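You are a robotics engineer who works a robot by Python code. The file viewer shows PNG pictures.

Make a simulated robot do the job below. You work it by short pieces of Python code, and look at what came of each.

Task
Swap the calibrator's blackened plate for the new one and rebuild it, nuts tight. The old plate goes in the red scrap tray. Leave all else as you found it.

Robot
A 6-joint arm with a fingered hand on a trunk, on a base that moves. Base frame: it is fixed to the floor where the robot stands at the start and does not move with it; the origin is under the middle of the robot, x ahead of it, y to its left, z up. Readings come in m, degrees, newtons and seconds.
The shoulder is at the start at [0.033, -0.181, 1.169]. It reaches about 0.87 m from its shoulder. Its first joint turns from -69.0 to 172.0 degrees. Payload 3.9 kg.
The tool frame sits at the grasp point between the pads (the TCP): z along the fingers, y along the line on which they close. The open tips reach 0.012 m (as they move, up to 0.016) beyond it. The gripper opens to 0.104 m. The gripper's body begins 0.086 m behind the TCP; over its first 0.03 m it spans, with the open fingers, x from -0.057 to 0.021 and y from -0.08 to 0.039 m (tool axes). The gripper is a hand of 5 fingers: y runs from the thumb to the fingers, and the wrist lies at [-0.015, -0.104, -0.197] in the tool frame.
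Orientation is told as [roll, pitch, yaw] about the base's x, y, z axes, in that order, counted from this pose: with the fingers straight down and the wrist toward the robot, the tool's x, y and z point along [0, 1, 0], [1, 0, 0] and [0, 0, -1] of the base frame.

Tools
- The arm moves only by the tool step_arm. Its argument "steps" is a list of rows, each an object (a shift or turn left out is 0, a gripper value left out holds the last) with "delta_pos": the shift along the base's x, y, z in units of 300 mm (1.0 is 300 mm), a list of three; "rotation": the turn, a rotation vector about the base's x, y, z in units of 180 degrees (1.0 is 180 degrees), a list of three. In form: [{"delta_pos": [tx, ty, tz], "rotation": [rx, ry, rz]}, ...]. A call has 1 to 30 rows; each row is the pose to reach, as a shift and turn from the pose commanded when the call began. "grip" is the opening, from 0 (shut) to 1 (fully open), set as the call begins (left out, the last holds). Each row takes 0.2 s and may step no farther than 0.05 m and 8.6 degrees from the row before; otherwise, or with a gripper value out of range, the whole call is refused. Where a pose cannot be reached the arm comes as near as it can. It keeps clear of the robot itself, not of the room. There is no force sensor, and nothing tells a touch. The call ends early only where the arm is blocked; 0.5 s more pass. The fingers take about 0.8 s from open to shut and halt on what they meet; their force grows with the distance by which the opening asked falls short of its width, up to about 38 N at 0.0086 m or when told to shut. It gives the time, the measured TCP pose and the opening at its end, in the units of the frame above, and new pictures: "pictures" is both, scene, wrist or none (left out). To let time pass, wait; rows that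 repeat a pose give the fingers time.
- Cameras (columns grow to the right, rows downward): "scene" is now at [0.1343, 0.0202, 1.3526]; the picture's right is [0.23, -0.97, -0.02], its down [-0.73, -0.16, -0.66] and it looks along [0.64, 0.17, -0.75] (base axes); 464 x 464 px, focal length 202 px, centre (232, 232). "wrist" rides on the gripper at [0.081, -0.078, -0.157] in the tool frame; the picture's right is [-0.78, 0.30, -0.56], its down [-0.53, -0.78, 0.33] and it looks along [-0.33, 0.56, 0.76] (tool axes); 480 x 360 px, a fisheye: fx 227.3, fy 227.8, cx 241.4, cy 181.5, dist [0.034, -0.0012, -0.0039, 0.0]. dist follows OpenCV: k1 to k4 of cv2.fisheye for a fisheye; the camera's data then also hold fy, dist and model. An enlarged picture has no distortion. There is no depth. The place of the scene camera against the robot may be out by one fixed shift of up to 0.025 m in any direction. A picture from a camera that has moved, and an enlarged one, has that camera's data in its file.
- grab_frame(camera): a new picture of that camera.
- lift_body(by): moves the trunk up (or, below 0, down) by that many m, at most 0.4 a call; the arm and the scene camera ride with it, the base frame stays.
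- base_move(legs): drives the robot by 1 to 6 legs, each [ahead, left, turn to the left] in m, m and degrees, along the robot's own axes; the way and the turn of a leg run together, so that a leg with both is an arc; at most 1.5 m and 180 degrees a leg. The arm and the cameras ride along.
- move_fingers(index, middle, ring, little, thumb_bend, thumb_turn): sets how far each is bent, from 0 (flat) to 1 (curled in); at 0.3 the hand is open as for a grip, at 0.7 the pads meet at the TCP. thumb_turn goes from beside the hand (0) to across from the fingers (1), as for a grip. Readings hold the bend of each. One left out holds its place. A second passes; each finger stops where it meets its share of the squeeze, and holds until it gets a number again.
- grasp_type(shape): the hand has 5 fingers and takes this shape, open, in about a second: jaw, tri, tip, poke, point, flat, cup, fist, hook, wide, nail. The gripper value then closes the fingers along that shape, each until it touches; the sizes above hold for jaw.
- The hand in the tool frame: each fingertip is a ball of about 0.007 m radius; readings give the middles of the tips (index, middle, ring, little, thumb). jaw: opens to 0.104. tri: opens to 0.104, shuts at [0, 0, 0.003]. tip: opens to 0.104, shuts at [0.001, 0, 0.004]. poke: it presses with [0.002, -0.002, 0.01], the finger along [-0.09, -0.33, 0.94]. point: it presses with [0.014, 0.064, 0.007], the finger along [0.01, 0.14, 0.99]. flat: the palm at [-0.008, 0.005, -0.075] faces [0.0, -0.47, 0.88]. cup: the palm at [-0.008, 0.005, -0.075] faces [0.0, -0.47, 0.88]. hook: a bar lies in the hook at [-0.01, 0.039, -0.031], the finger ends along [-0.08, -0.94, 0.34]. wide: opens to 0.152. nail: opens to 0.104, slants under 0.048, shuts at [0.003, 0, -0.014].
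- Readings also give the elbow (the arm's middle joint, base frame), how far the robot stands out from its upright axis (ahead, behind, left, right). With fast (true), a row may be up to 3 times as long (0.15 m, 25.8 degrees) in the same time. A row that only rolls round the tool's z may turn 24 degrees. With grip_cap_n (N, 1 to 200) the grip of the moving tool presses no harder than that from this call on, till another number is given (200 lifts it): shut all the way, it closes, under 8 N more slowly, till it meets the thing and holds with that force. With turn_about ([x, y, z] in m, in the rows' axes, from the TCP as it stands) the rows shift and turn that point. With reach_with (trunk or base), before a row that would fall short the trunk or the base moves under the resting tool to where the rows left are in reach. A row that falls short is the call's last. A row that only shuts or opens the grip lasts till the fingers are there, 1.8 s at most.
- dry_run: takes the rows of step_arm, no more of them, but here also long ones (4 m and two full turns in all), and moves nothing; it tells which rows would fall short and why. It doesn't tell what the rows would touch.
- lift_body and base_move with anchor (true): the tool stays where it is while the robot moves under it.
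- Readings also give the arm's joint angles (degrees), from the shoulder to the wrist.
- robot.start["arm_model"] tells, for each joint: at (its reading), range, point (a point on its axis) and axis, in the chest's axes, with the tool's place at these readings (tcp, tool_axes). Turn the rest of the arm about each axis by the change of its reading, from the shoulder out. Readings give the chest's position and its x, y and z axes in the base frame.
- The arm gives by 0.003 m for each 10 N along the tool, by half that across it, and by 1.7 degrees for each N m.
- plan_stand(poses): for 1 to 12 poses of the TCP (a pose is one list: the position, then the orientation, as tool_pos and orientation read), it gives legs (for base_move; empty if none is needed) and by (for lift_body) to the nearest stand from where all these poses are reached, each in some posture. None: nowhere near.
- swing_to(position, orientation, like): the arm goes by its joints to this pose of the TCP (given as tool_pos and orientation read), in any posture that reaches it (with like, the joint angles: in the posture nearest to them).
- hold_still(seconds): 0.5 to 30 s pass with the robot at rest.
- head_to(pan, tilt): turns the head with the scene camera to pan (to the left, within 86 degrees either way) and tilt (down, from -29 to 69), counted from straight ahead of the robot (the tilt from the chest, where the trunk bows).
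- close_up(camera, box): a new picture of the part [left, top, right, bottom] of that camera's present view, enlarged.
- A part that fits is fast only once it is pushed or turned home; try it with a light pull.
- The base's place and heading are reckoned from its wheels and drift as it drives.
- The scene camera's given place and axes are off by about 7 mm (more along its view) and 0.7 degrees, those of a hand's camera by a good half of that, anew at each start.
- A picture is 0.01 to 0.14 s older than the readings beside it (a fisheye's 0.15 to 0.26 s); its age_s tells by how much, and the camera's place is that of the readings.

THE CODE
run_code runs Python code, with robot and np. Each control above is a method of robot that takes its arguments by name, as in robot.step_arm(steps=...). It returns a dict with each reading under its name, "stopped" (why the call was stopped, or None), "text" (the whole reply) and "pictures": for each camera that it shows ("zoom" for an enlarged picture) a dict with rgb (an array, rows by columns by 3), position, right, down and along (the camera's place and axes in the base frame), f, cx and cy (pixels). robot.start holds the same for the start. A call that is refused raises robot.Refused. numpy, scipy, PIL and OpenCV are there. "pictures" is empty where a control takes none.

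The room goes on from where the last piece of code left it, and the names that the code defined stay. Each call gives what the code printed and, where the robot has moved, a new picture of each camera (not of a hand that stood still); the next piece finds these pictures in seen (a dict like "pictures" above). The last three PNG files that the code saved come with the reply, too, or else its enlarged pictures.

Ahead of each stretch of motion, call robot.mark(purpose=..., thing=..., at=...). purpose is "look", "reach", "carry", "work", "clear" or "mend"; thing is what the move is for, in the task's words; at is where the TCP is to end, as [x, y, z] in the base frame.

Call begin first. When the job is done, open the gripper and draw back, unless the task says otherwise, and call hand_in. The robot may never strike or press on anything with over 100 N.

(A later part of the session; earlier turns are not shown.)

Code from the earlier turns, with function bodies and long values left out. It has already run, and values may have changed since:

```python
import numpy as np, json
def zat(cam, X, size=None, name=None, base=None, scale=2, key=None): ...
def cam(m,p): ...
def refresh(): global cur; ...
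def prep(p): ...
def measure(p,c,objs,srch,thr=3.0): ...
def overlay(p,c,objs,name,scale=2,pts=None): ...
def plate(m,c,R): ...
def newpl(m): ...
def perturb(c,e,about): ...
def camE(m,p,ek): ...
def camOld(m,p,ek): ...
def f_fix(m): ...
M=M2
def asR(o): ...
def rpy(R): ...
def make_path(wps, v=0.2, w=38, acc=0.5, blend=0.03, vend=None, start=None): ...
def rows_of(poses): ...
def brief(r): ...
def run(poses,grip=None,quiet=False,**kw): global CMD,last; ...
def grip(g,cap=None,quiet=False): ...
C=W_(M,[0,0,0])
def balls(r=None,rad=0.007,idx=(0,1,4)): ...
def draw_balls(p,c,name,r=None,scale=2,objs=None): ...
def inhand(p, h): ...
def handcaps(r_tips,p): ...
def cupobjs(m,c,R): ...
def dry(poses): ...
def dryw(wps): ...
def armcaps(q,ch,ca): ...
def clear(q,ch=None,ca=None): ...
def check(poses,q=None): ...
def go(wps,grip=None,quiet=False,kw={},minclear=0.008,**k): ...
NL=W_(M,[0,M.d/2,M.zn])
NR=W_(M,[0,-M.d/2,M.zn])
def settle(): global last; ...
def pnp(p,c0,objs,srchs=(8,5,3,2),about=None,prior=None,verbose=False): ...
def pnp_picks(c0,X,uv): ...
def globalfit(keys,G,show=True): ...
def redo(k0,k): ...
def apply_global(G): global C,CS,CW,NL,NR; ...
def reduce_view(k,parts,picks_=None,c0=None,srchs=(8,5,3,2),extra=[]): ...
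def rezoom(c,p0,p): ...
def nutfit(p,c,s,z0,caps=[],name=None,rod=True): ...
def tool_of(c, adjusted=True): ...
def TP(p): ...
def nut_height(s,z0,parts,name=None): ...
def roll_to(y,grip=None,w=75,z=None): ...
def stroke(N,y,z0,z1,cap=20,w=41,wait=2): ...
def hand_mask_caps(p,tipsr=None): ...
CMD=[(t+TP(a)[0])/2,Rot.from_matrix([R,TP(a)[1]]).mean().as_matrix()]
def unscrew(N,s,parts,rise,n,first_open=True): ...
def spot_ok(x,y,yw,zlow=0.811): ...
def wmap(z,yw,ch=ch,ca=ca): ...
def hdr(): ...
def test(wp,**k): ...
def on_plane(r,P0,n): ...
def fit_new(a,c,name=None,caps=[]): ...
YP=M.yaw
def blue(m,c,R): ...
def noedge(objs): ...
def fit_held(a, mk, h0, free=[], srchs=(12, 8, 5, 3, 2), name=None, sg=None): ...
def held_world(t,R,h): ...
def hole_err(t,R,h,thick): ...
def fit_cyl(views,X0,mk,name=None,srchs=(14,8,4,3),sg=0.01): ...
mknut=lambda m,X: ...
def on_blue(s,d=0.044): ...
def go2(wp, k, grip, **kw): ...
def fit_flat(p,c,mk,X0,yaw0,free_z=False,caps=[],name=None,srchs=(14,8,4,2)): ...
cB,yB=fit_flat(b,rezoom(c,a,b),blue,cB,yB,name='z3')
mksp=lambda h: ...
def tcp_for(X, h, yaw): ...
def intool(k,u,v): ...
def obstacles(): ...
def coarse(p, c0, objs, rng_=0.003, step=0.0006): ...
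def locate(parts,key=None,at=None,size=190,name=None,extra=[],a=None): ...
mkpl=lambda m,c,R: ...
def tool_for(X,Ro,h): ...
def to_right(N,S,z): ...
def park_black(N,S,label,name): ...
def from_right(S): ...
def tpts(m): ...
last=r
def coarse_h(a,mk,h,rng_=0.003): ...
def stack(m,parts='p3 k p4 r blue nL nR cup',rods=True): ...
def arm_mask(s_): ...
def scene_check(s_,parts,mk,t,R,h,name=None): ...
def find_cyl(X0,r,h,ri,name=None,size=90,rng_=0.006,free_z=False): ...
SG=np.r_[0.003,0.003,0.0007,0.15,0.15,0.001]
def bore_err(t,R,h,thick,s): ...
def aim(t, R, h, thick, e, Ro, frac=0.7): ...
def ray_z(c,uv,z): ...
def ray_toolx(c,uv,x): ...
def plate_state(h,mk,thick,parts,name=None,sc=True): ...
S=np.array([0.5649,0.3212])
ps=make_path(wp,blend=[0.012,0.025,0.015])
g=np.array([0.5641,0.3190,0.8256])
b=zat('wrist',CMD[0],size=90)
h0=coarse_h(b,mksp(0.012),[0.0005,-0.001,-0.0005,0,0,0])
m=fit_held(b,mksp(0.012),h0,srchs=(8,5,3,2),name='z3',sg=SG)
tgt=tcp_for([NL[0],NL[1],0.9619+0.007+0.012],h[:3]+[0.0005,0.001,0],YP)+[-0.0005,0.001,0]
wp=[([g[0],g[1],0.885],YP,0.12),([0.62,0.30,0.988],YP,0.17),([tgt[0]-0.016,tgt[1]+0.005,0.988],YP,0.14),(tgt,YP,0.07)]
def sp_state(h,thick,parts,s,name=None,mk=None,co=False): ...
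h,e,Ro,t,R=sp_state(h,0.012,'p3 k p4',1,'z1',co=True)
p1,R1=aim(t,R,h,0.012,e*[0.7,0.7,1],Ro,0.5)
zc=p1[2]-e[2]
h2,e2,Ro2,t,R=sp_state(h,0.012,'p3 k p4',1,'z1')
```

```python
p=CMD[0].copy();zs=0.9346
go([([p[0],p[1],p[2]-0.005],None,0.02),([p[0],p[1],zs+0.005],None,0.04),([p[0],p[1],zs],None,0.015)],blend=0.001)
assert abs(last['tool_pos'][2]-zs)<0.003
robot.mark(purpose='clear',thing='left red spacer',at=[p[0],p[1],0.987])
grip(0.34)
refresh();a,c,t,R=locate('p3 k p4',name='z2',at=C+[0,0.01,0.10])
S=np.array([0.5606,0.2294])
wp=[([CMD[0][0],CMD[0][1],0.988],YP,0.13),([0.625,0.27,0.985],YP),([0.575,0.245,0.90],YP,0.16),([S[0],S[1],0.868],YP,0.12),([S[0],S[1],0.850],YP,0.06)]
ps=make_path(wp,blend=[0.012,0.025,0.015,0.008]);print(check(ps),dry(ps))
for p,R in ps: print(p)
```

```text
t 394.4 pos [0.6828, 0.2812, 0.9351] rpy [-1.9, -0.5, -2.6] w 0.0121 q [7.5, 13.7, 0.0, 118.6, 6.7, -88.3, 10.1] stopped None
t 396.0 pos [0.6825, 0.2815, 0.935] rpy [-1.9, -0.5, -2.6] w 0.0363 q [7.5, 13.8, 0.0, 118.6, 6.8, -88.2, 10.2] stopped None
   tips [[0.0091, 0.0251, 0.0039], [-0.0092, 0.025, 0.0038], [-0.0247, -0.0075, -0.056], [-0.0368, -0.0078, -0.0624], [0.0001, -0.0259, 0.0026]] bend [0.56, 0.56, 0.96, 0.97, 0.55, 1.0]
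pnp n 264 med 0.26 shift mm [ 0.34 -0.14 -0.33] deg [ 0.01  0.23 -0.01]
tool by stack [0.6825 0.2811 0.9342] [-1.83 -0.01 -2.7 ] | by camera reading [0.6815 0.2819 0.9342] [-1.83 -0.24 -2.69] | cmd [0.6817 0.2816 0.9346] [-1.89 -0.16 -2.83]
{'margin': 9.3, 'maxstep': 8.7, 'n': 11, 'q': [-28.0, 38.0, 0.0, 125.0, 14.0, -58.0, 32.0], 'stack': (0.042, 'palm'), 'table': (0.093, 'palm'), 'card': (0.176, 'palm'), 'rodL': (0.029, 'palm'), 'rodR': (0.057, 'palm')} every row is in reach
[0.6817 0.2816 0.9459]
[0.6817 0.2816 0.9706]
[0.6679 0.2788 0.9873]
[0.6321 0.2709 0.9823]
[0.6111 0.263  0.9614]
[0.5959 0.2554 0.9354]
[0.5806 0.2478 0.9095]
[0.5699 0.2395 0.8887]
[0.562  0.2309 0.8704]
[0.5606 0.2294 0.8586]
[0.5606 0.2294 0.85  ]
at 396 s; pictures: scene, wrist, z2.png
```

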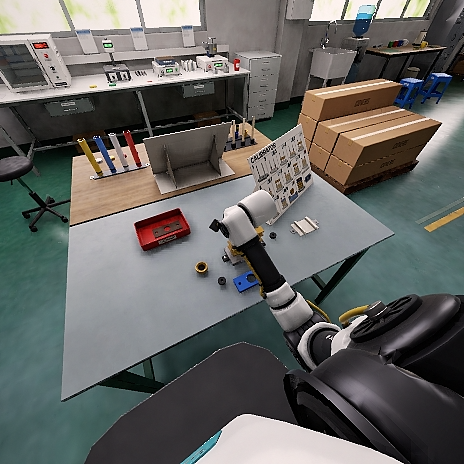

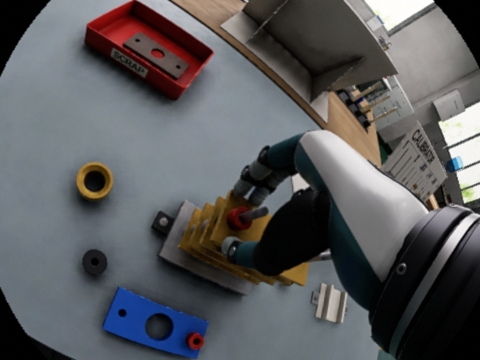

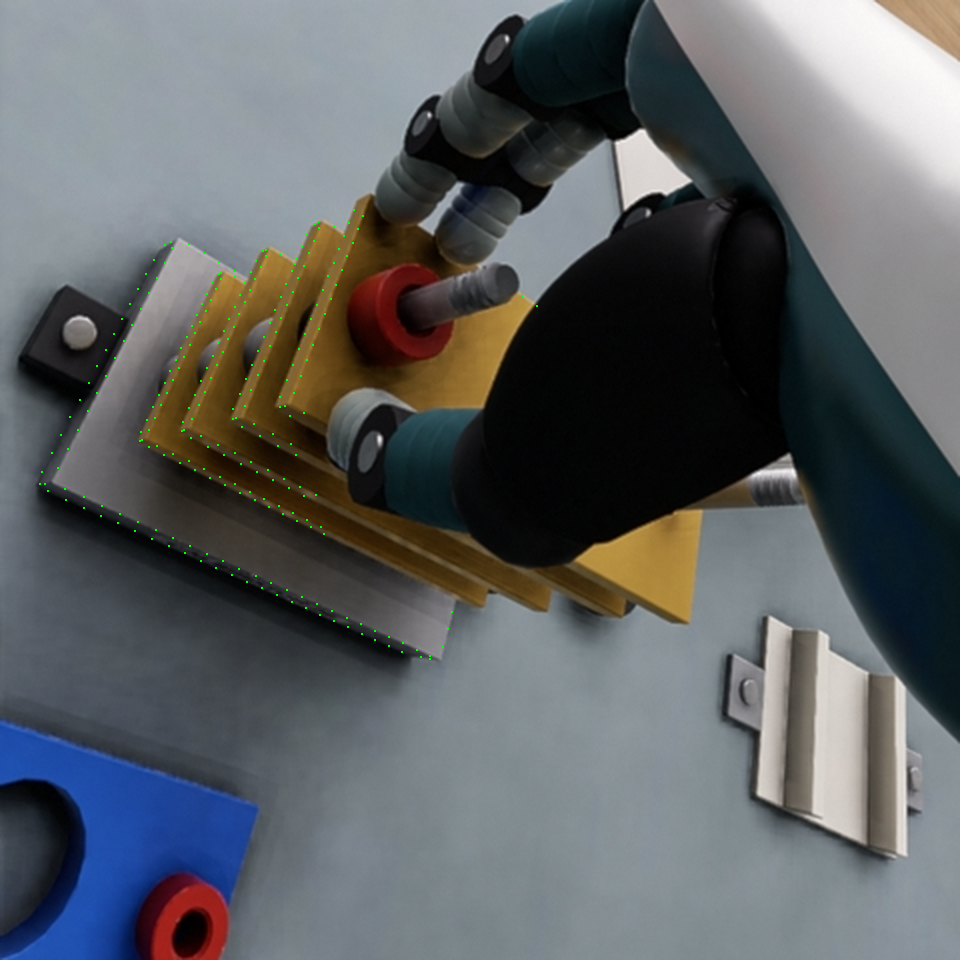

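```python
robot.mark(purpose='reach',thing='right red spacer',at=[S[0],S[1],0.8256])
run(ps);settle();refresh()
X,Xc=find_cyl(np.r_[S,0.8262],M.rs,0.012,M.rsi,'z1')
```

```text
t 399.3 pos [0.5612, 0.2292, 0.8501] rpy [-0.1, 0.1, -2.7] w 0.0363 q [-27.4, 37.2, 0.0, 125.8, 13.8, -59.1, 31.4] stopped None
edges [79] median px 0.79
found [0.56   0.2283 0.8262] from the TCP reading [ 0.0008 -0.0005 -0.0235] -> cmd [0.5614 0.2289 0.8265]
at 400 s; pictures: scene, wrist, z1.png
```

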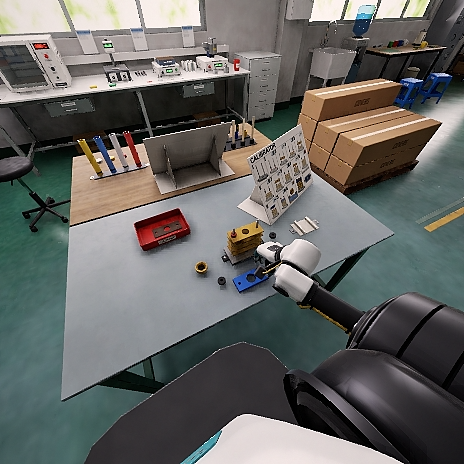

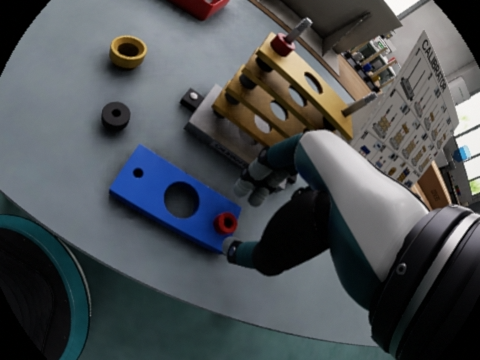

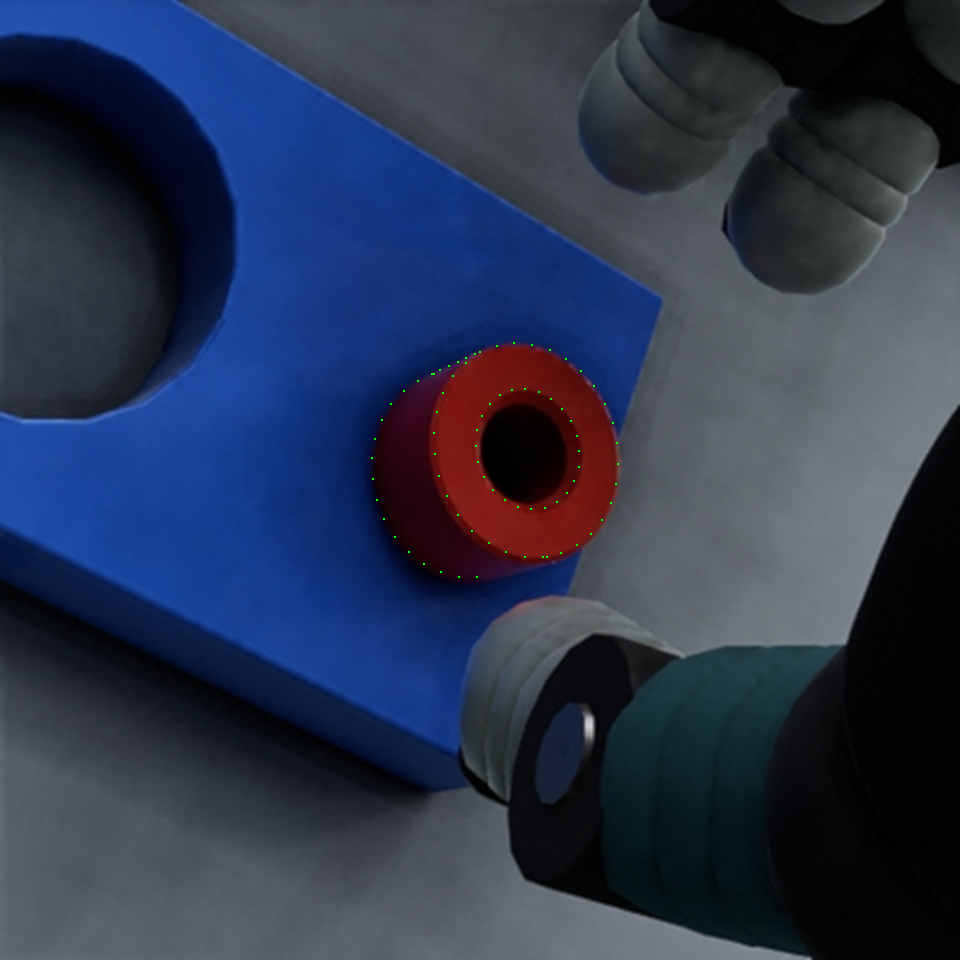

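```python
g=np.array([0.5612,0.2287,0.8258])
tgt=np.array([NR[0]-0.0004,NR[1]+0.0012,0.9805])
wp=[([g[0],g[1],0.865],YP,0.12),([0.585,0.243,0.91],YP,0.15),([0.635,0.243,0.988],YP,0.17),([tgt[0]-0.003,tgt[1]+0.018,0.988],YP,0.14),(tgt,YP,0.07)]
print(test([(g,YP,0.05)]+wp,blend=[0,0.012,0.02,0.02,0.008]))
assert 'every' in test([(g,YP,0.05)]+wp,blend=[0,0.012,0.02,0.02,0.008])[0]
go([(g,YP,0.05)])
grip(0,cap=8)
assert last['gripper_width']>0.006
robot.mark(purpose='carry',thing='right red spacer',at=[NR[0],NR[1],0.9346])
go(wp,blend=[0.012,0.02,0.02,0.008]);settle();refresh()
h,e,Ro,t,R=sp_state(np.array([0,0,-0.0005,0,0,0]),0.012,'p3 k p4',-1,'z1',co=True)
```

```text
('every row is in reach', {'margin': 11.4, 'maxstep': 6.8, 'n': 13, 'q': [2.0, 48.0, 0.0, 119.0, 35.0, -77.0, 28.0], 'stack': (0.041, 'palm'), 'table': (0.073, 'palm'), 'card': (0.124, 'palm'), 'rodL': (0.061, 'palm'), 'rodR': (0.051, 'palm')})
t 400.8 pos [0.5609, 0.2289, 0.8277] rpy [-0.1, 0.1, -2.7] w 0.0363 q [-26.1, 32.8, 0.0, 121.8, 12.9, -57.0, 27.0] stopped None
t 402.4 pos [0.5606, 0.2288, 0.8277] rpy [-0.1, 0.1, -2.7] w 0.0137 q [-26.1, 32.8, 0.0, 121.8, 12.8, -57.0, 27.1] stopped None
   tips [[0.0093, 0.0116, 0.0037], [-0.0076, 0.0101, 0.0044], [-0.0247, -0.0069, -0.0578], [-0.0353, -0.0081, -0.0648], [-0.0003, -0.0172, 0.003]] bend [0.67, 0.67, 0.96, 0.98, 0.62, 1.0]
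t 405.8 pos [0.6778, 0.1865, 0.9798] rpy [-0.1, 0.1, -2.7] w 0.0109 q [1.3, 48.9, 0.0, 120.3, 35.3, -77.4, 28.4] stopped None
edges [51] median px 0.25
in hand mm [ 0.07 -1.17  0.03] deg [-0.58  4.02  0.  ] {}
pnp n 337 med 0.29 shift mm [ 0.29  0.02 -0.32] deg [ 0.38  0.32 -0.03]
tool by stack [0.6772 0.1855 0.9794] [ 0.34  0.36 -2.72] | by camera reading [0.6766 0.1876 0.9798] [-0.02  0.03 -2.69] | cmd [0.6776 0.1881 0.9805] [ 0.    0.   -2.83]
bore mouth against rod tip (base axes) mm [-1.8  -0.44  5.49] axis lean deg (x,y) [-0.43 -4.34]
pnp n 480 med 0.19 shift mm [0.   0.04 0.26] deg [0.26 0.25 0.1 ]
edges [22] median px 0.12
scene says the held thing is shifted by mm [-0.53  0.18 -0.  ]
at 406 s; pictures: scene, wrist, z1.png, z2.png
```

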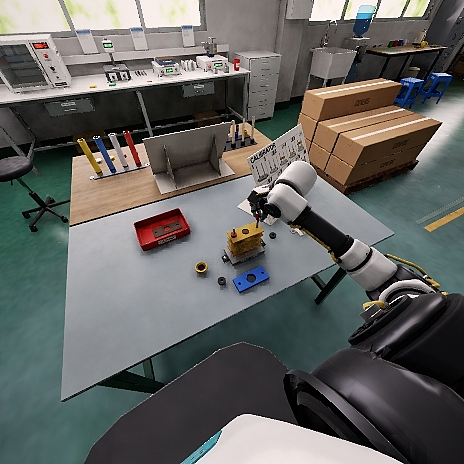

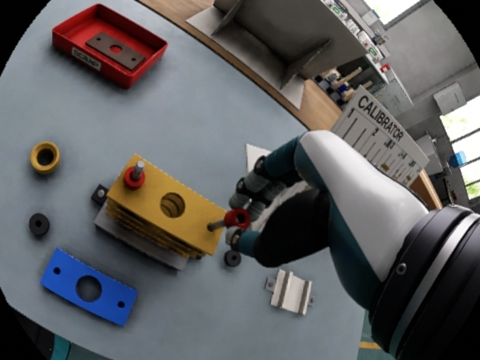

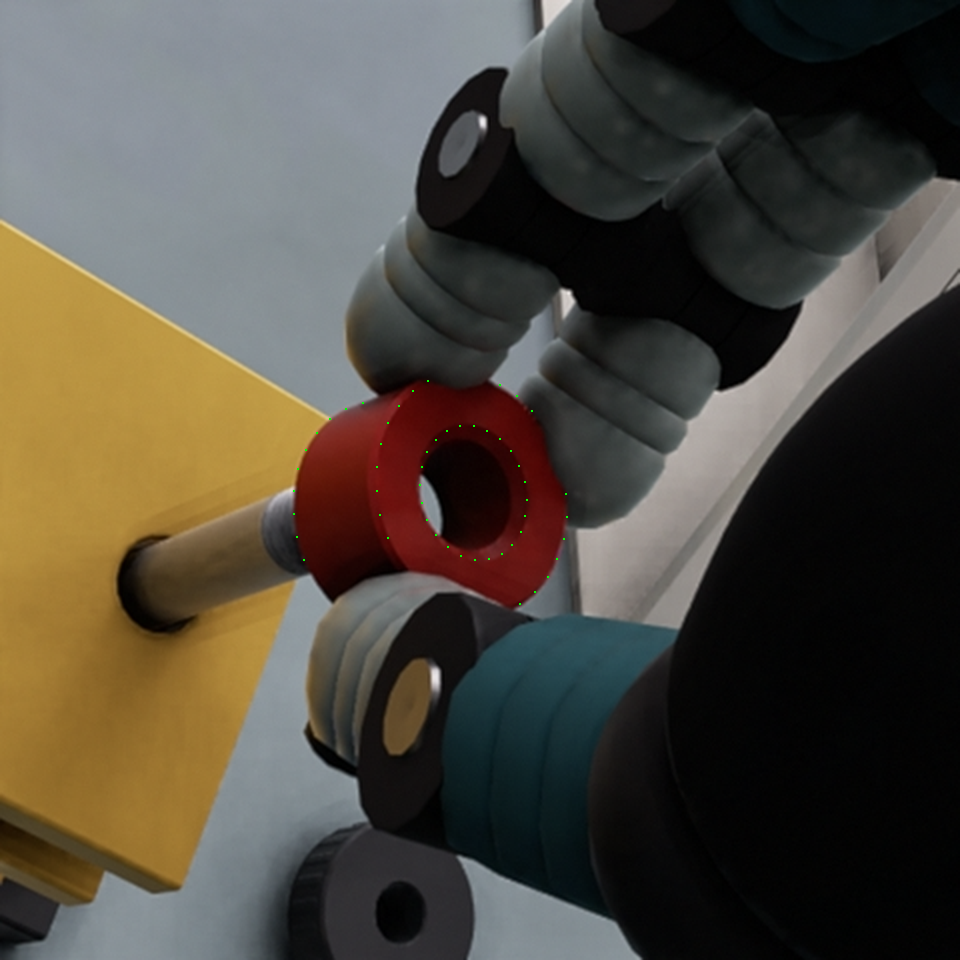

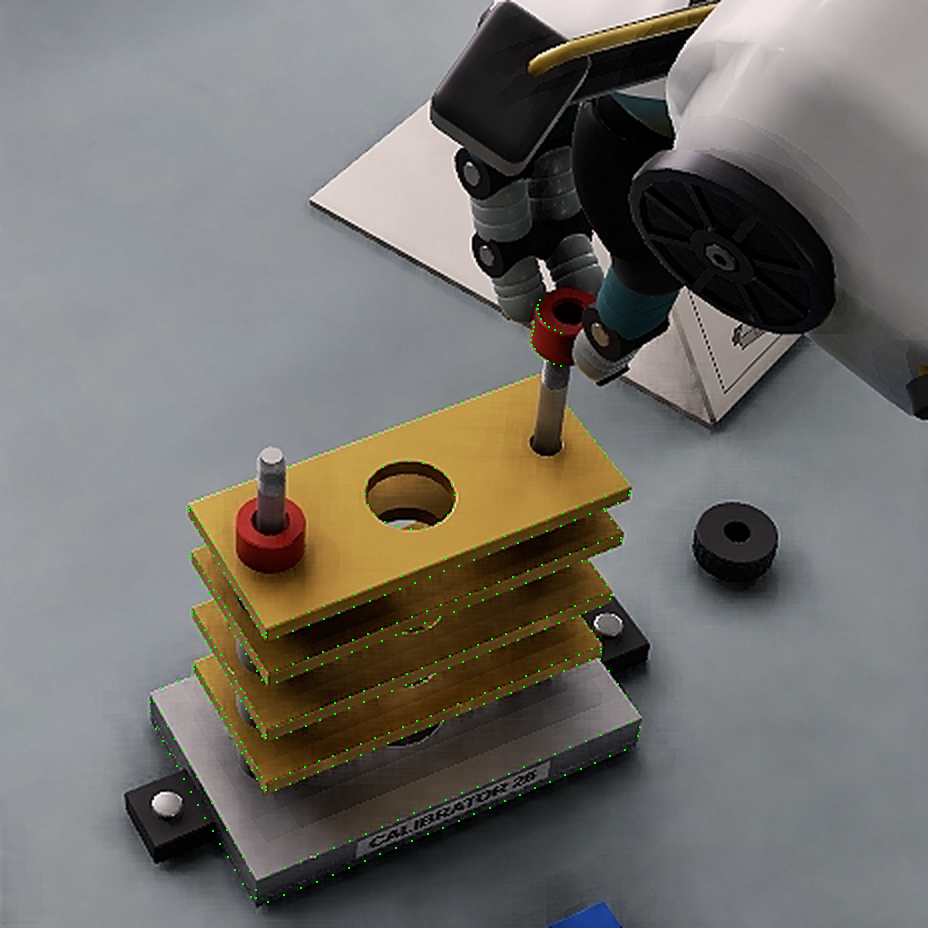

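```python
e=e+[-0.0002,0,0]
p1,R1=aim(t,R,h,0.012,e*[0.75,0.3,1],Ro,0.55);print(p1,rpy(R1))
zc=p1[2]-e[2]
go([([p1[0],p1[1],zc+0.003],R1,0.008),([p1[0],p1[1],zc-0.005],R1,0.016)],blend=0.0005);settle();refresh()
h2,e2,Ro2,t,R=sp_state(h,0.012,'p3 k p4',-1,'z1')
```

```text
[0.6791 0.1888 0.9805] [-2.3953  0.1164 -2.8337]
t 407.7 pos [0.679, 0.1872, 0.9701] rpy [-2.0, 0.2, -2.7] w 0.0109 q [2.7, 44.0, 0.0, 119.0, 30.8, -79.8, 24.6] stopped None
edges [49] median px 0.22
in hand mm [-0.23 -0.95  0.1 ] deg [-0.38  3.62  0.  ] {}
pnp n 338 med 0.28 shift mm [ 0.13 -0.53 -0.24] deg [ 0.47  0.26 -0.08]
tool by stack [0.6794 0.1857 0.969 ] [-1.59  0.49 -2.75] | by camera reading [0.6794 0.1873 0.9696] [-2.05  0.2  -2.68] | cmd [0.6791 0.1888 0.97  ] [-2.4   0.12 -2.83]
bore mouth against rod tip (base axes) mm [ 0.48 -0.95 -5.01] axis lean deg (x,y) [ 0.01 -2.03]
pnp n 477 med 0.18 shift mm [0.01 0.31 0.3 ] deg [0.21 0.25 0.07]
edges [0] median px 0.00
scene says the held thing is shifted by mm [0. 0. 0.]
at 408 s; pictures: scene, wrist, z1.png, z2.png
```

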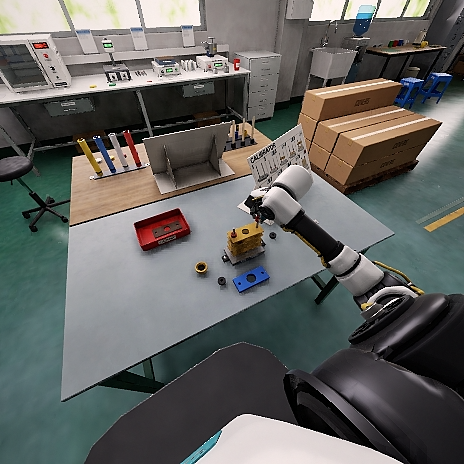

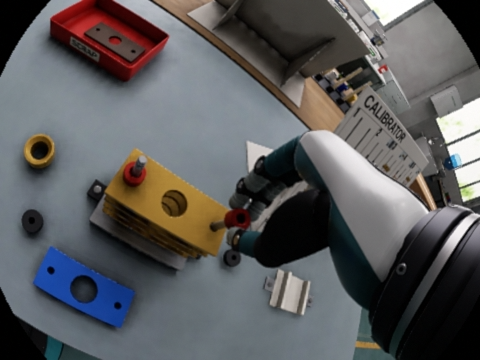

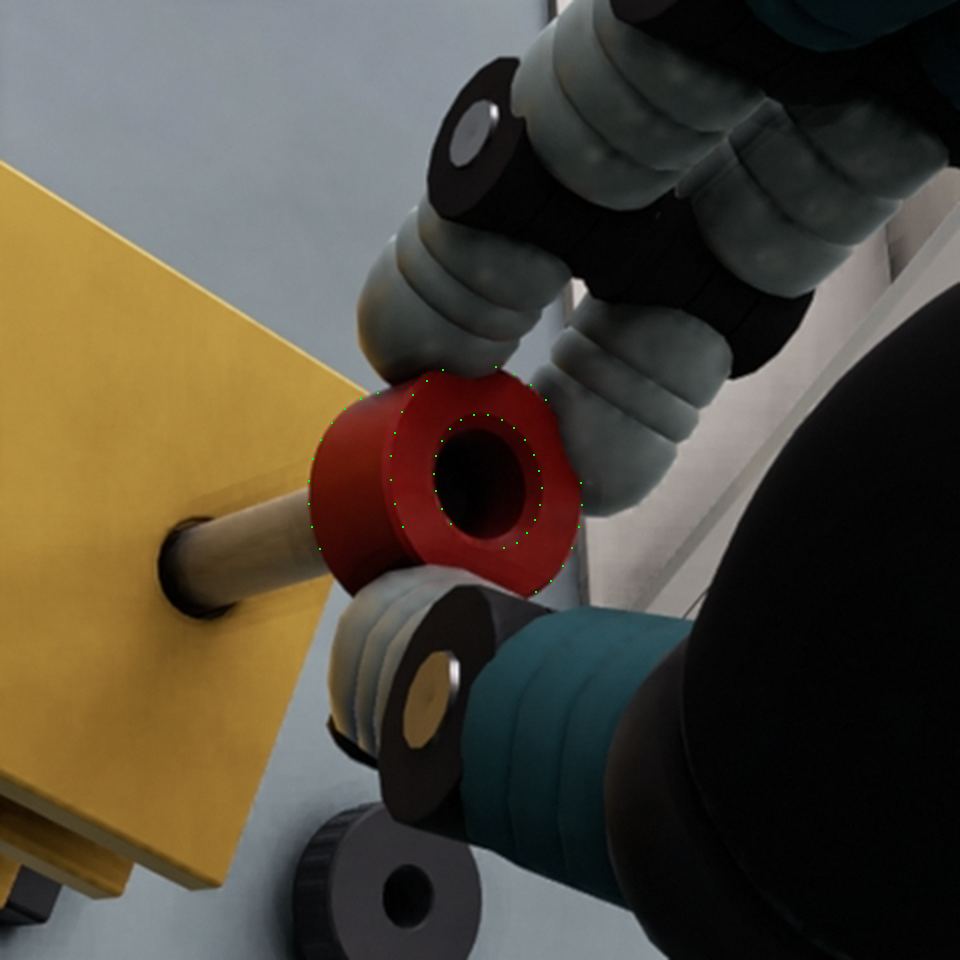

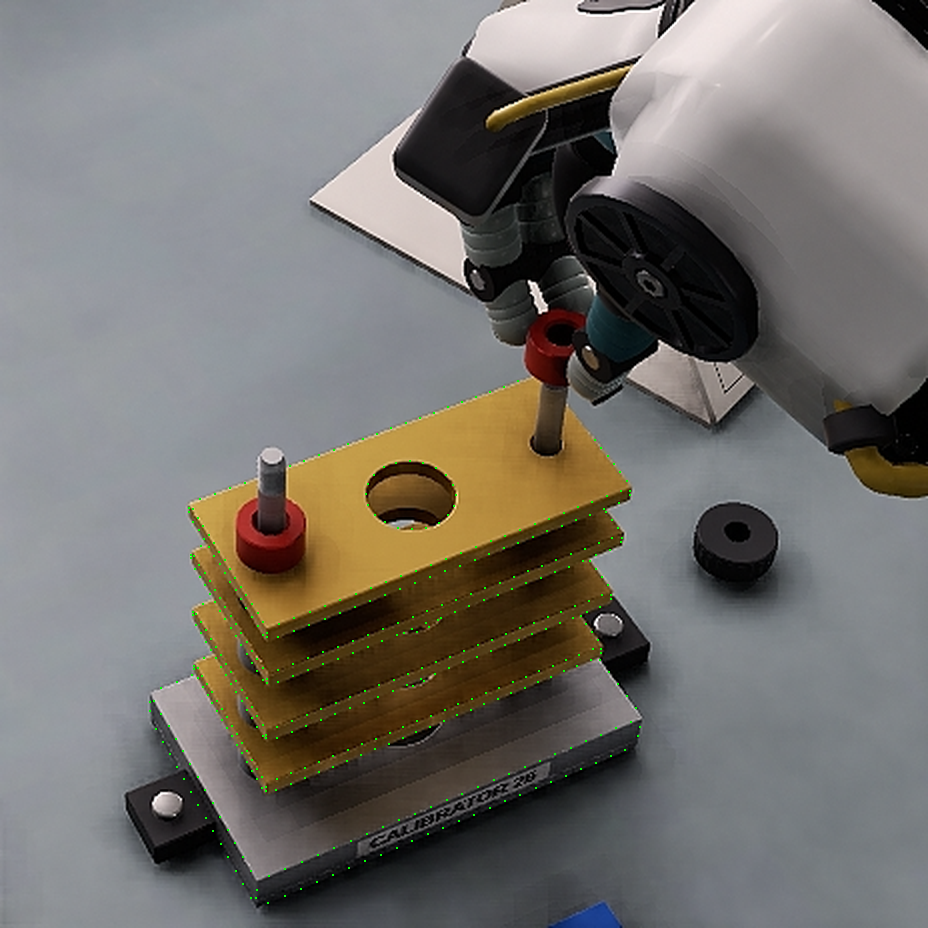

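```python
p=CMD[0]+[-0.0001,0.0005,0];zs=0.9352
go([([p[0],p[1],p[2]-0.005],None,0.02),([p[0],p[1],zs+0.005],None,0.04),([p[0],p[1],zs],None,0.015)],blend=0.001)
assert abs(last['tool_pos'][2]-zs)<0.003
robot.mark(purpose='clear',thing='right red spacer',at=[p[0],p[1],0.987])
grip(0.34);STACK_H=M.z4+0.012
refresh();a,c,t,R=locate('p3 k p4 r',name='z2',at=C+[0,0.0,0.10])
a2=zat('wrist',cB,size=150);c2=cam(M,a2)
Xb,yb=fit_flat(a2,c2,lambda m,X,R:blue(m,X,R),cB,yB,name='z3')
wp=[([CMD[0][0],CMD[0][1],0.99],YP,0.13),([0.665,0.24,0.99],YP),([0.615,cB[1],0.985],-3),([cB[0],cB[1],0.875],-3,0.16),([cB[0],cB[1],0.842],-3,0.06)]
ps=make_path(wp,blend=[0.012,0.03,0.02,0.015]);print(check(ps),dry(ps))
```

```text
t 409.9 pos [0.6794, 0.1877, 0.9347] rpy [-2.1, 0.2, -2.8] w 0.0119 q [1.1, 39.4, 0.0, 115.8, 26.8, -76.5, 21.2] stopped None
t 411.4 pos [0.6799, 0.1903, 0.9351] rpy [-2.0, 0.2, -2.8] w 0.0358 q [1.2, 39.2, 0.0, 115.6, 26.8, -76.5, 21.1] stopped None
   tips [[0.0086, 0.0253, 0.004], [-0.0095, 0.0257, 0.0037], [-0.0247, -0.0066, -0.0563], [-0.0368, -0.0085, -0.0629], [-0.001, -0.0263, 0.0029]] bend [0.56, 0.57, 0.95, 0.97, 0.56, 1.0]
pnp n 324 med 0.27 shift mm [ 0.17 -0.34 -0.72] deg [0.5  0.21 0.01]
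tool by stack [0.6793 0.1879 0.9339] [-1.59  0.53 -2.72] | by camera reading [0.6794 0.1879 0.9352] [-2.08  0.3  -2.73] | cmd [0.679  0.1893 0.9352] [-2.4   0.12 -2.83]
edges [164] median px 0.52
flat [0.5633 0.274 ] 0.8142 -1.83
{'margin': 7.6, 'maxstep': 9.0, 'n': 13, 'q': [-21.0, 20.0, 0.0, 126.0, 7.0, -67.0, 19.0], 'stack': (0.04, 'palm'), 'table': (0.085, 'palm'), 'card': (0.115, 'palm'), 'rodL': (0.055, 'palm'), 'rodR': (0.03, 'palm')} every row is in reach
at 411 s; pictures: scene, wrist, z2.png, z3.png
```

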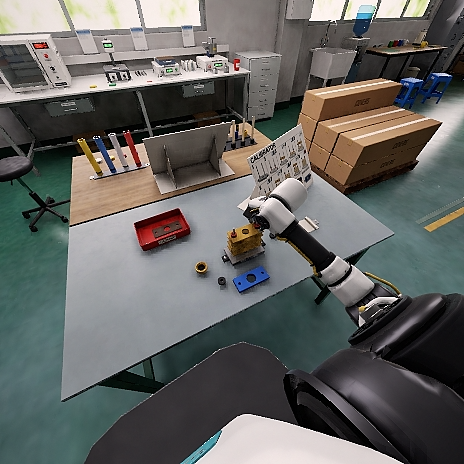

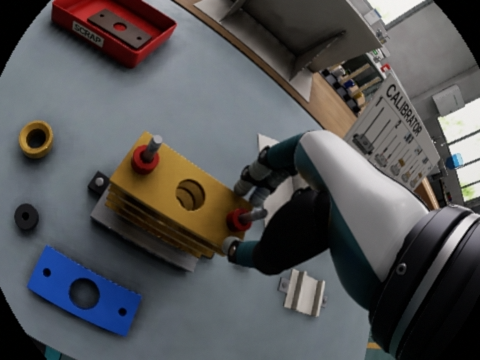

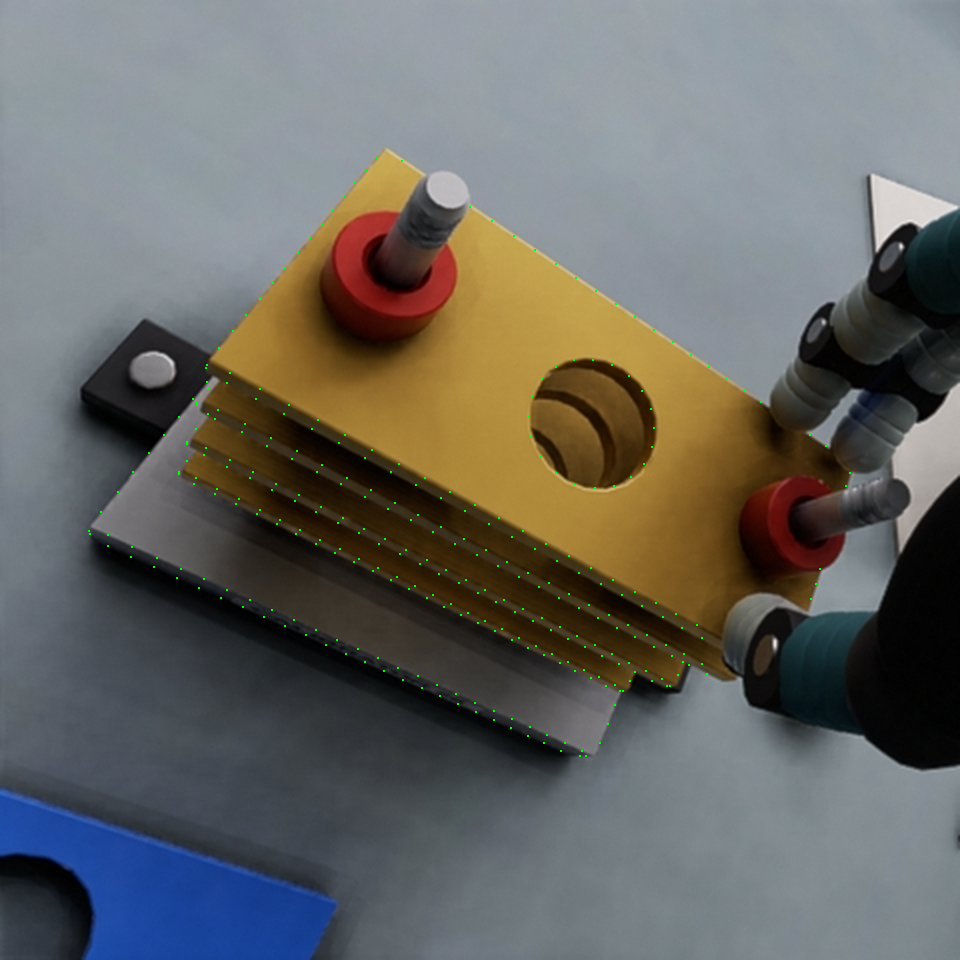

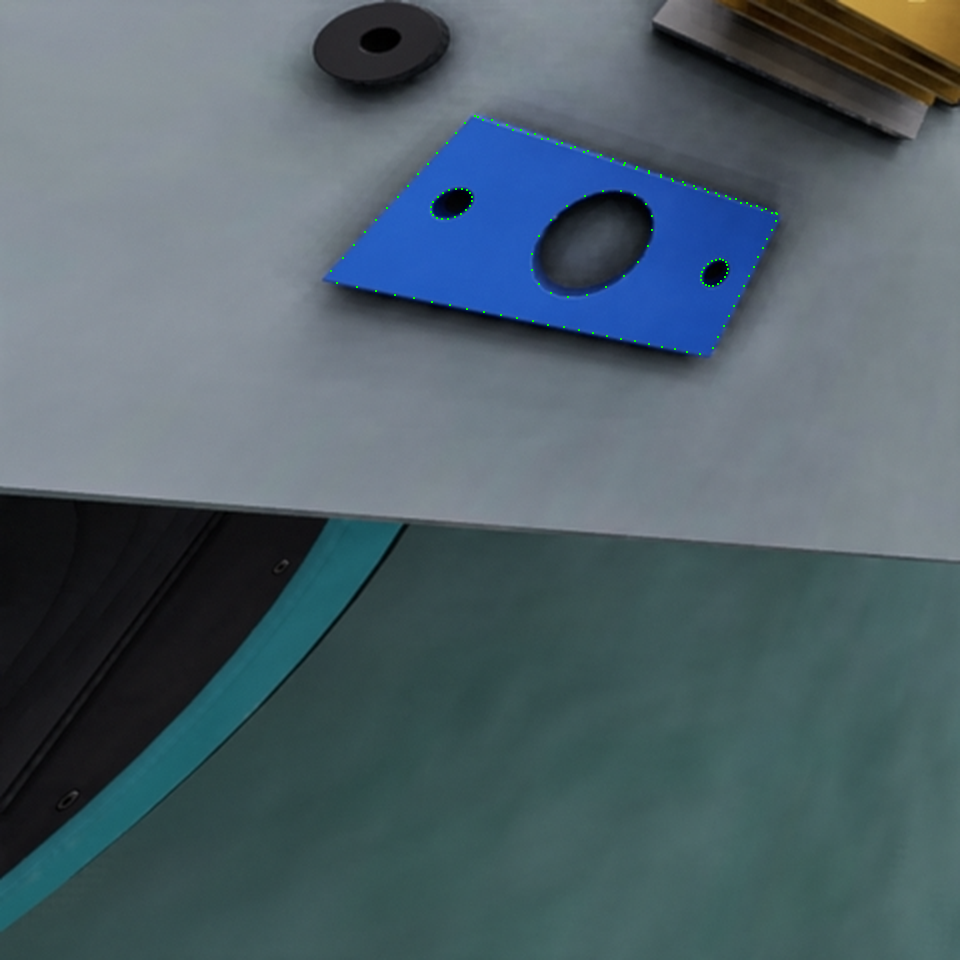

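```python
run(ps[:3],quiet=True)
robot.mark(purpose='reach',thing='blue top',at=[cB[0],cB[1],0.8125])
run(ps[3:],grip=0.68);settle();refresh()
a=zat('wrist',cB,size=200);c=cam(M,a);caps=hand_mask_caps(a)
Xb,yb=fit_flat(a,c,lambda m,X,R:blue(m,X,R),cB,-2.5,caps=caps,name='z1')
t,R=TP(a);print('rel',Xb-t,'cmd',CMD[0]+Xb-t)
```

```text
t 415.5 pos [0.5664, 0.2751, 0.8418] rpy [0.1, -0.2, -2.7] w 0.071 q [-21.2, 19.0, 0.0, 126.1, 6.8, -66.9, 18.3] stopped None
edges [120] median px 0.44
flat [0.5646 0.2753] 0.8142 -2.01
rel [-0.0004 -0.0015 -0.029 ] cmd [0.5638 0.2737 0.813 ]
at 416 s; pictures: scene, wrist, z1.png
```

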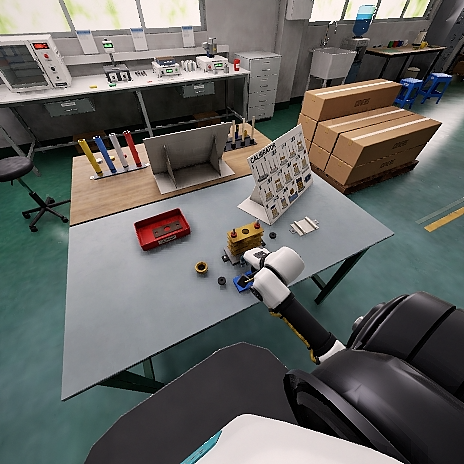

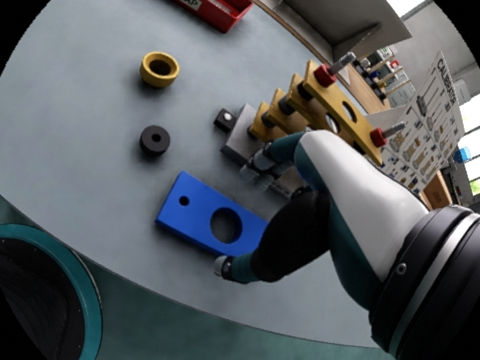

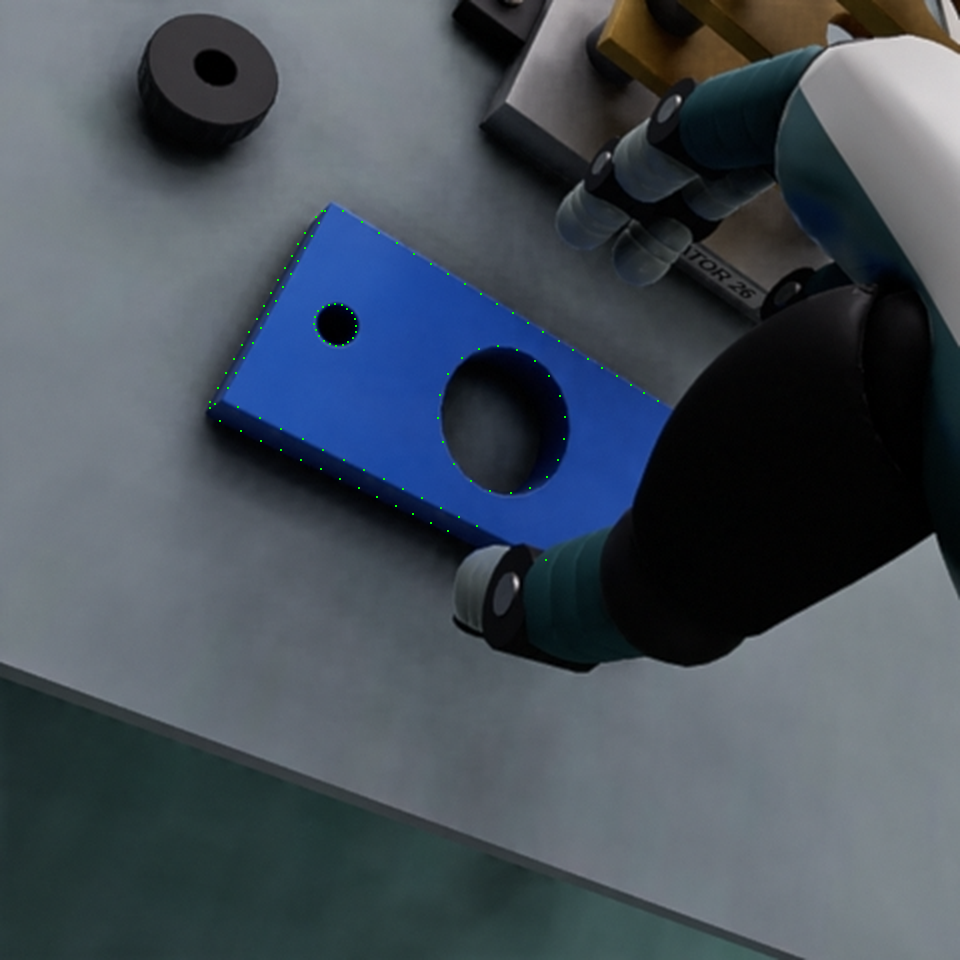

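```python
g=np.array([0.5644,0.2740,0.8122])
go([(g,-2.3,0.05)])
grip(0,cap=20)
mkb=lambda m,c,R:[blue(m,c,R)]
refresh();b=zat('wrist',CMD[0]+[0,0.01,0],size=190)
h0=coarse_h(b,mkb,[0,0,-0.0015,0,0,0]);m=fit_held(b,mkb,h0,srchs=(8,5,3,2));h=m.h.copy()
assert last['gripper_width']>0.035
robot.mark(purpose='carry',thing='blue top',at=[C[0],C[1],0.9466])
tgt=tcp_for([C[0],C[1],0.9619+0.0075+M.tb],h[:3]*[1,1,0]+[0,0,-0.001],YP)+[-0.0003,0.0015,0];print(tgt)
wp=[([g[0],g[1],0.88],-2.3,0.11),([0.61,0.268,0.99],-2.6,0.16),([tgt[0]-0.015,tgt[1]+0.005,0.991],YP,0.13),(tgt,YP,0.06)]
print(test(wp,blend=[0.02,0.02,0.008],acc=0.35))
go(wp,blend=[0.02,0.02,0.008],acc=0.35);settle();refresh()
h,E,t,R=plate_state(h,mkb,M.tb,'p3 k p4 r','z1')
```

```text
t 417.3 pos [0.5663, 0.273, 0.812] rpy [0.2, -0.1, -2.3] w 0.071 q [-21.3, 17.5, 0.0, 120.8, 6.6, -61.7, 16.2] stopped None
t 418.7 pos [0.5662, 0.2729, 0.812] rpy [0.2, -0.2, -2.4] w 0.0467 q [-21.4, 17.5, 0.0, 120.9, 6.6, -61.6, 16.2] stopped None
   tips [[0.0084, 0.029, 0.0041], [-0.0089, 0.0299, 0.004], [-0.0248, -0.0074, -0.0567], [-0.0361, -0.0079, -0.0625], [-0.0008, -0.0335, 0.0026]] bend [0.53, 0.53, 0.96, 0.97, 0.51, 1.0]
edges [113] median px 0.18
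in hand mm [ 1.05 -2.41 -3.41] deg [ 0.26  0.5  -0.55] {}
[0.6823 0.2334 0.9826]
('every row is in reach', {'margin': 6.9, 'maxstep': 4.9, 'n': 13, 'q': [8.0, 33.0, 0.0, 121.0, 25.0, -88.0, 22.0], 'stack': (0.04, 'palm'), 'table': (0.063, 'palm'), 'card': (0.145, 'palm'), 'rodL': (0.06, 'palm'), 'rodR': (0.068, 'palm')})
t 422.4 pos [0.6832, 0.2324, 0.9826] rpy [0.2, 0.0, -2.8] w 0.0429 q [7.9, 33.3, 0.0, 122.0, 25.2, -88.9, 21.8] stopped None
edges [112] median px 0.25
in hand mm [ 1.73 -1.79 -3.37] deg [ 0.32 -0.77  1.06] {}
pnp n 380 med 0.32 shift mm [ 0.39 -0.37 -0.69] deg [0.24 0.29 0.  ]
tool by stack [0.6829 0.2315 0.9819] [ 0.55  0.22 -2.76] | by camera reading [0.6826 0.2334 0.9824] [ 0.32 -0.08 -2.76] | cmd [0.6823 0.2334 0.9826] [ 0.    0.   -2.83]
holes against rod tips, mm: L [1.61 0.17 8.97] R [0.03 0.18 9.34] plate rpy [-0.23  0.54 -3.82]
pnp n 437 med 0.18 shift mm [-0.27  0.15  0.53] deg [0.2  0.21 0.07]
edges [72] median px 0.21
scene says the held thing is shifted by mm [ 0.06 -0.23 -0.  ]
at 423 s; pictures: scene, wrist, z1.png, z3.png
```

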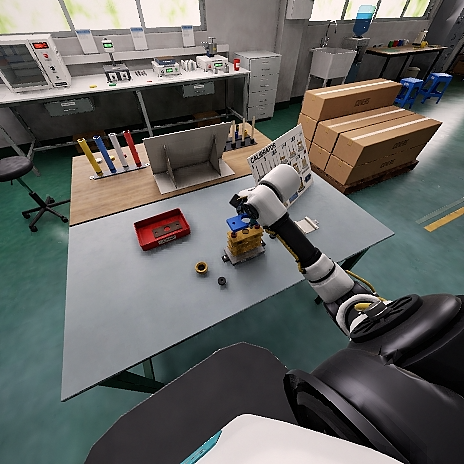

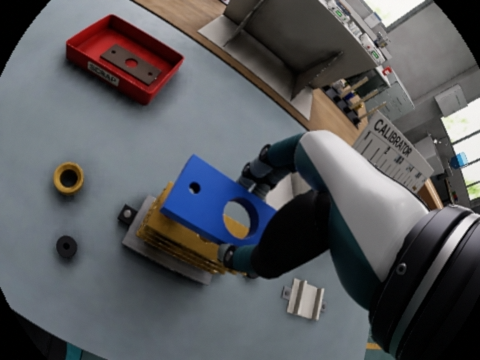

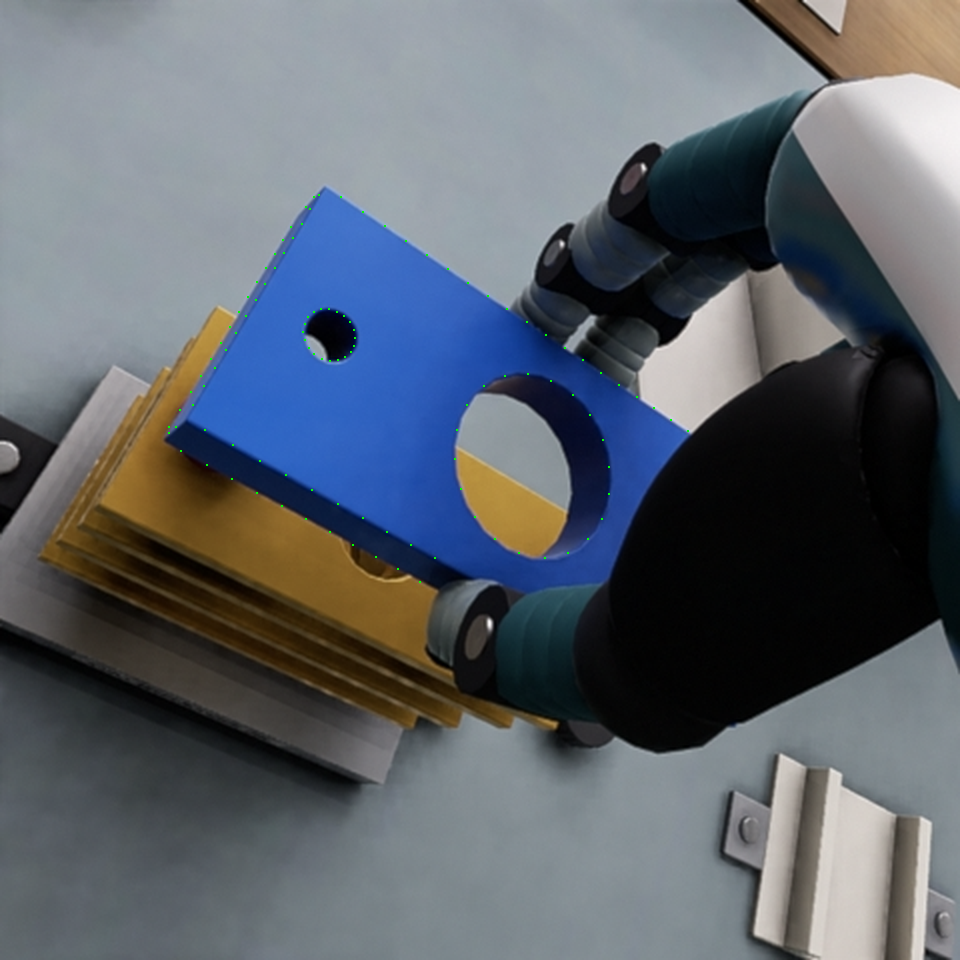

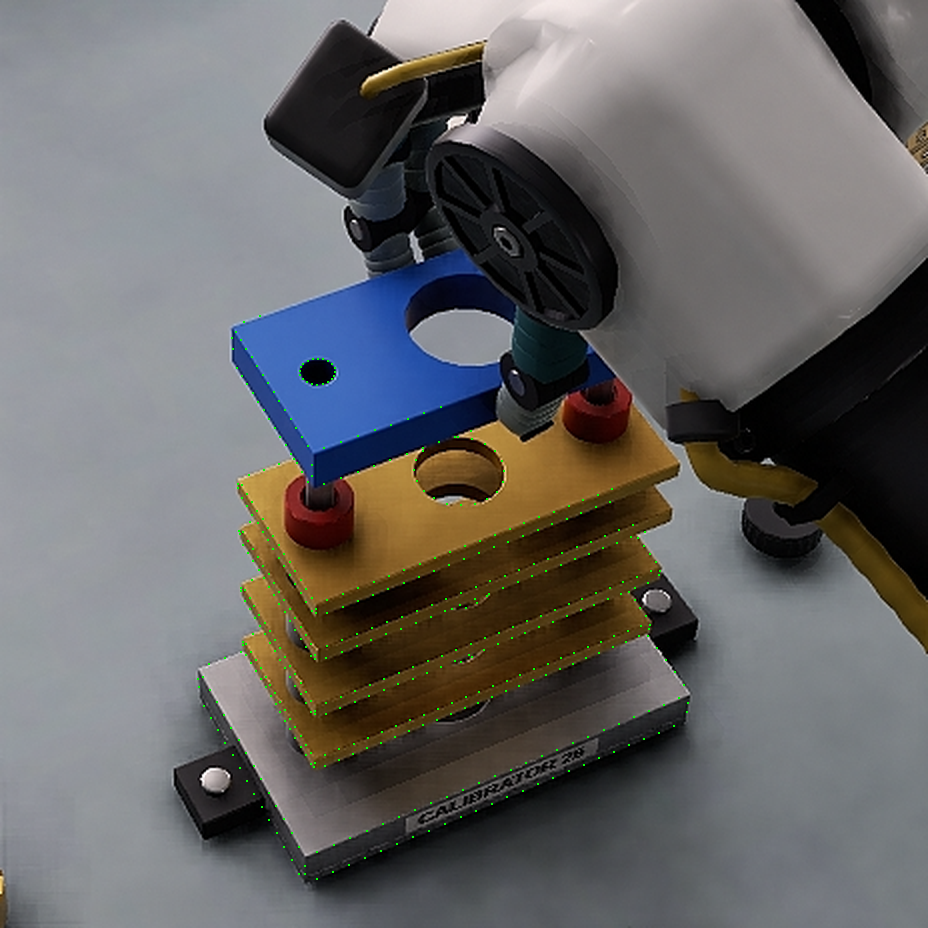

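```python
p=CMD[0]+[-0.0003,0,0];Rn=asR([0,-0.2,YP+0.95])
go([(p-[0,0,0.006],Rn,0.02),(p-[0,0,0.015],Rn,0.016)],blend=0.0005);settle();refresh()
h,E,t,R=plate_state(h,mkb,M.tb,'p3 k p4 r','z1')
```

```text
t 424.3 pos [0.6831, 0.2329, 0.9662] rpy [0.2, -0.5, -1.7] w 0.0423 q [5.9, 32.7, 0.0, 121.0, 24.5, -85.8, 20.3] stopped None
edges [112] median px 0.29
in hand mm [ 1.21 -1.44 -3.49] deg [0.76 0.03 0.44] {}
pnp n 366 med 0.29 shift mm [ 0.22 -0.28 -0.03] deg [0.13 0.25 0.06]
tool by stack [0.6822 0.2321 0.9666] [ 0.34 -0.13 -1.78] | by camera reading [0.6811 0.2327 0.9665] [ 0.22 -0.38 -1.85] | cmd [0.682  0.2334 0.9676] [ 0.   -0.2  -1.88]
holes against rod tips, mm: L [-0.13  0.41 -5.7 ] R [ 0.85  0.42 -6.3 ] plate rpy [ 0.37  0.63 -2.22]
pnp n 411 med 0.17 shift mm [-0.15  0.19  0.3 ] deg [0.14 0.2  0.03]
edges [69] median px 0.12
scene says the held thing is shifted by mm [-0.34  0.2  -0.  ]
at 425 s; pictures: scene, wrist, z1.png, z3.png
```

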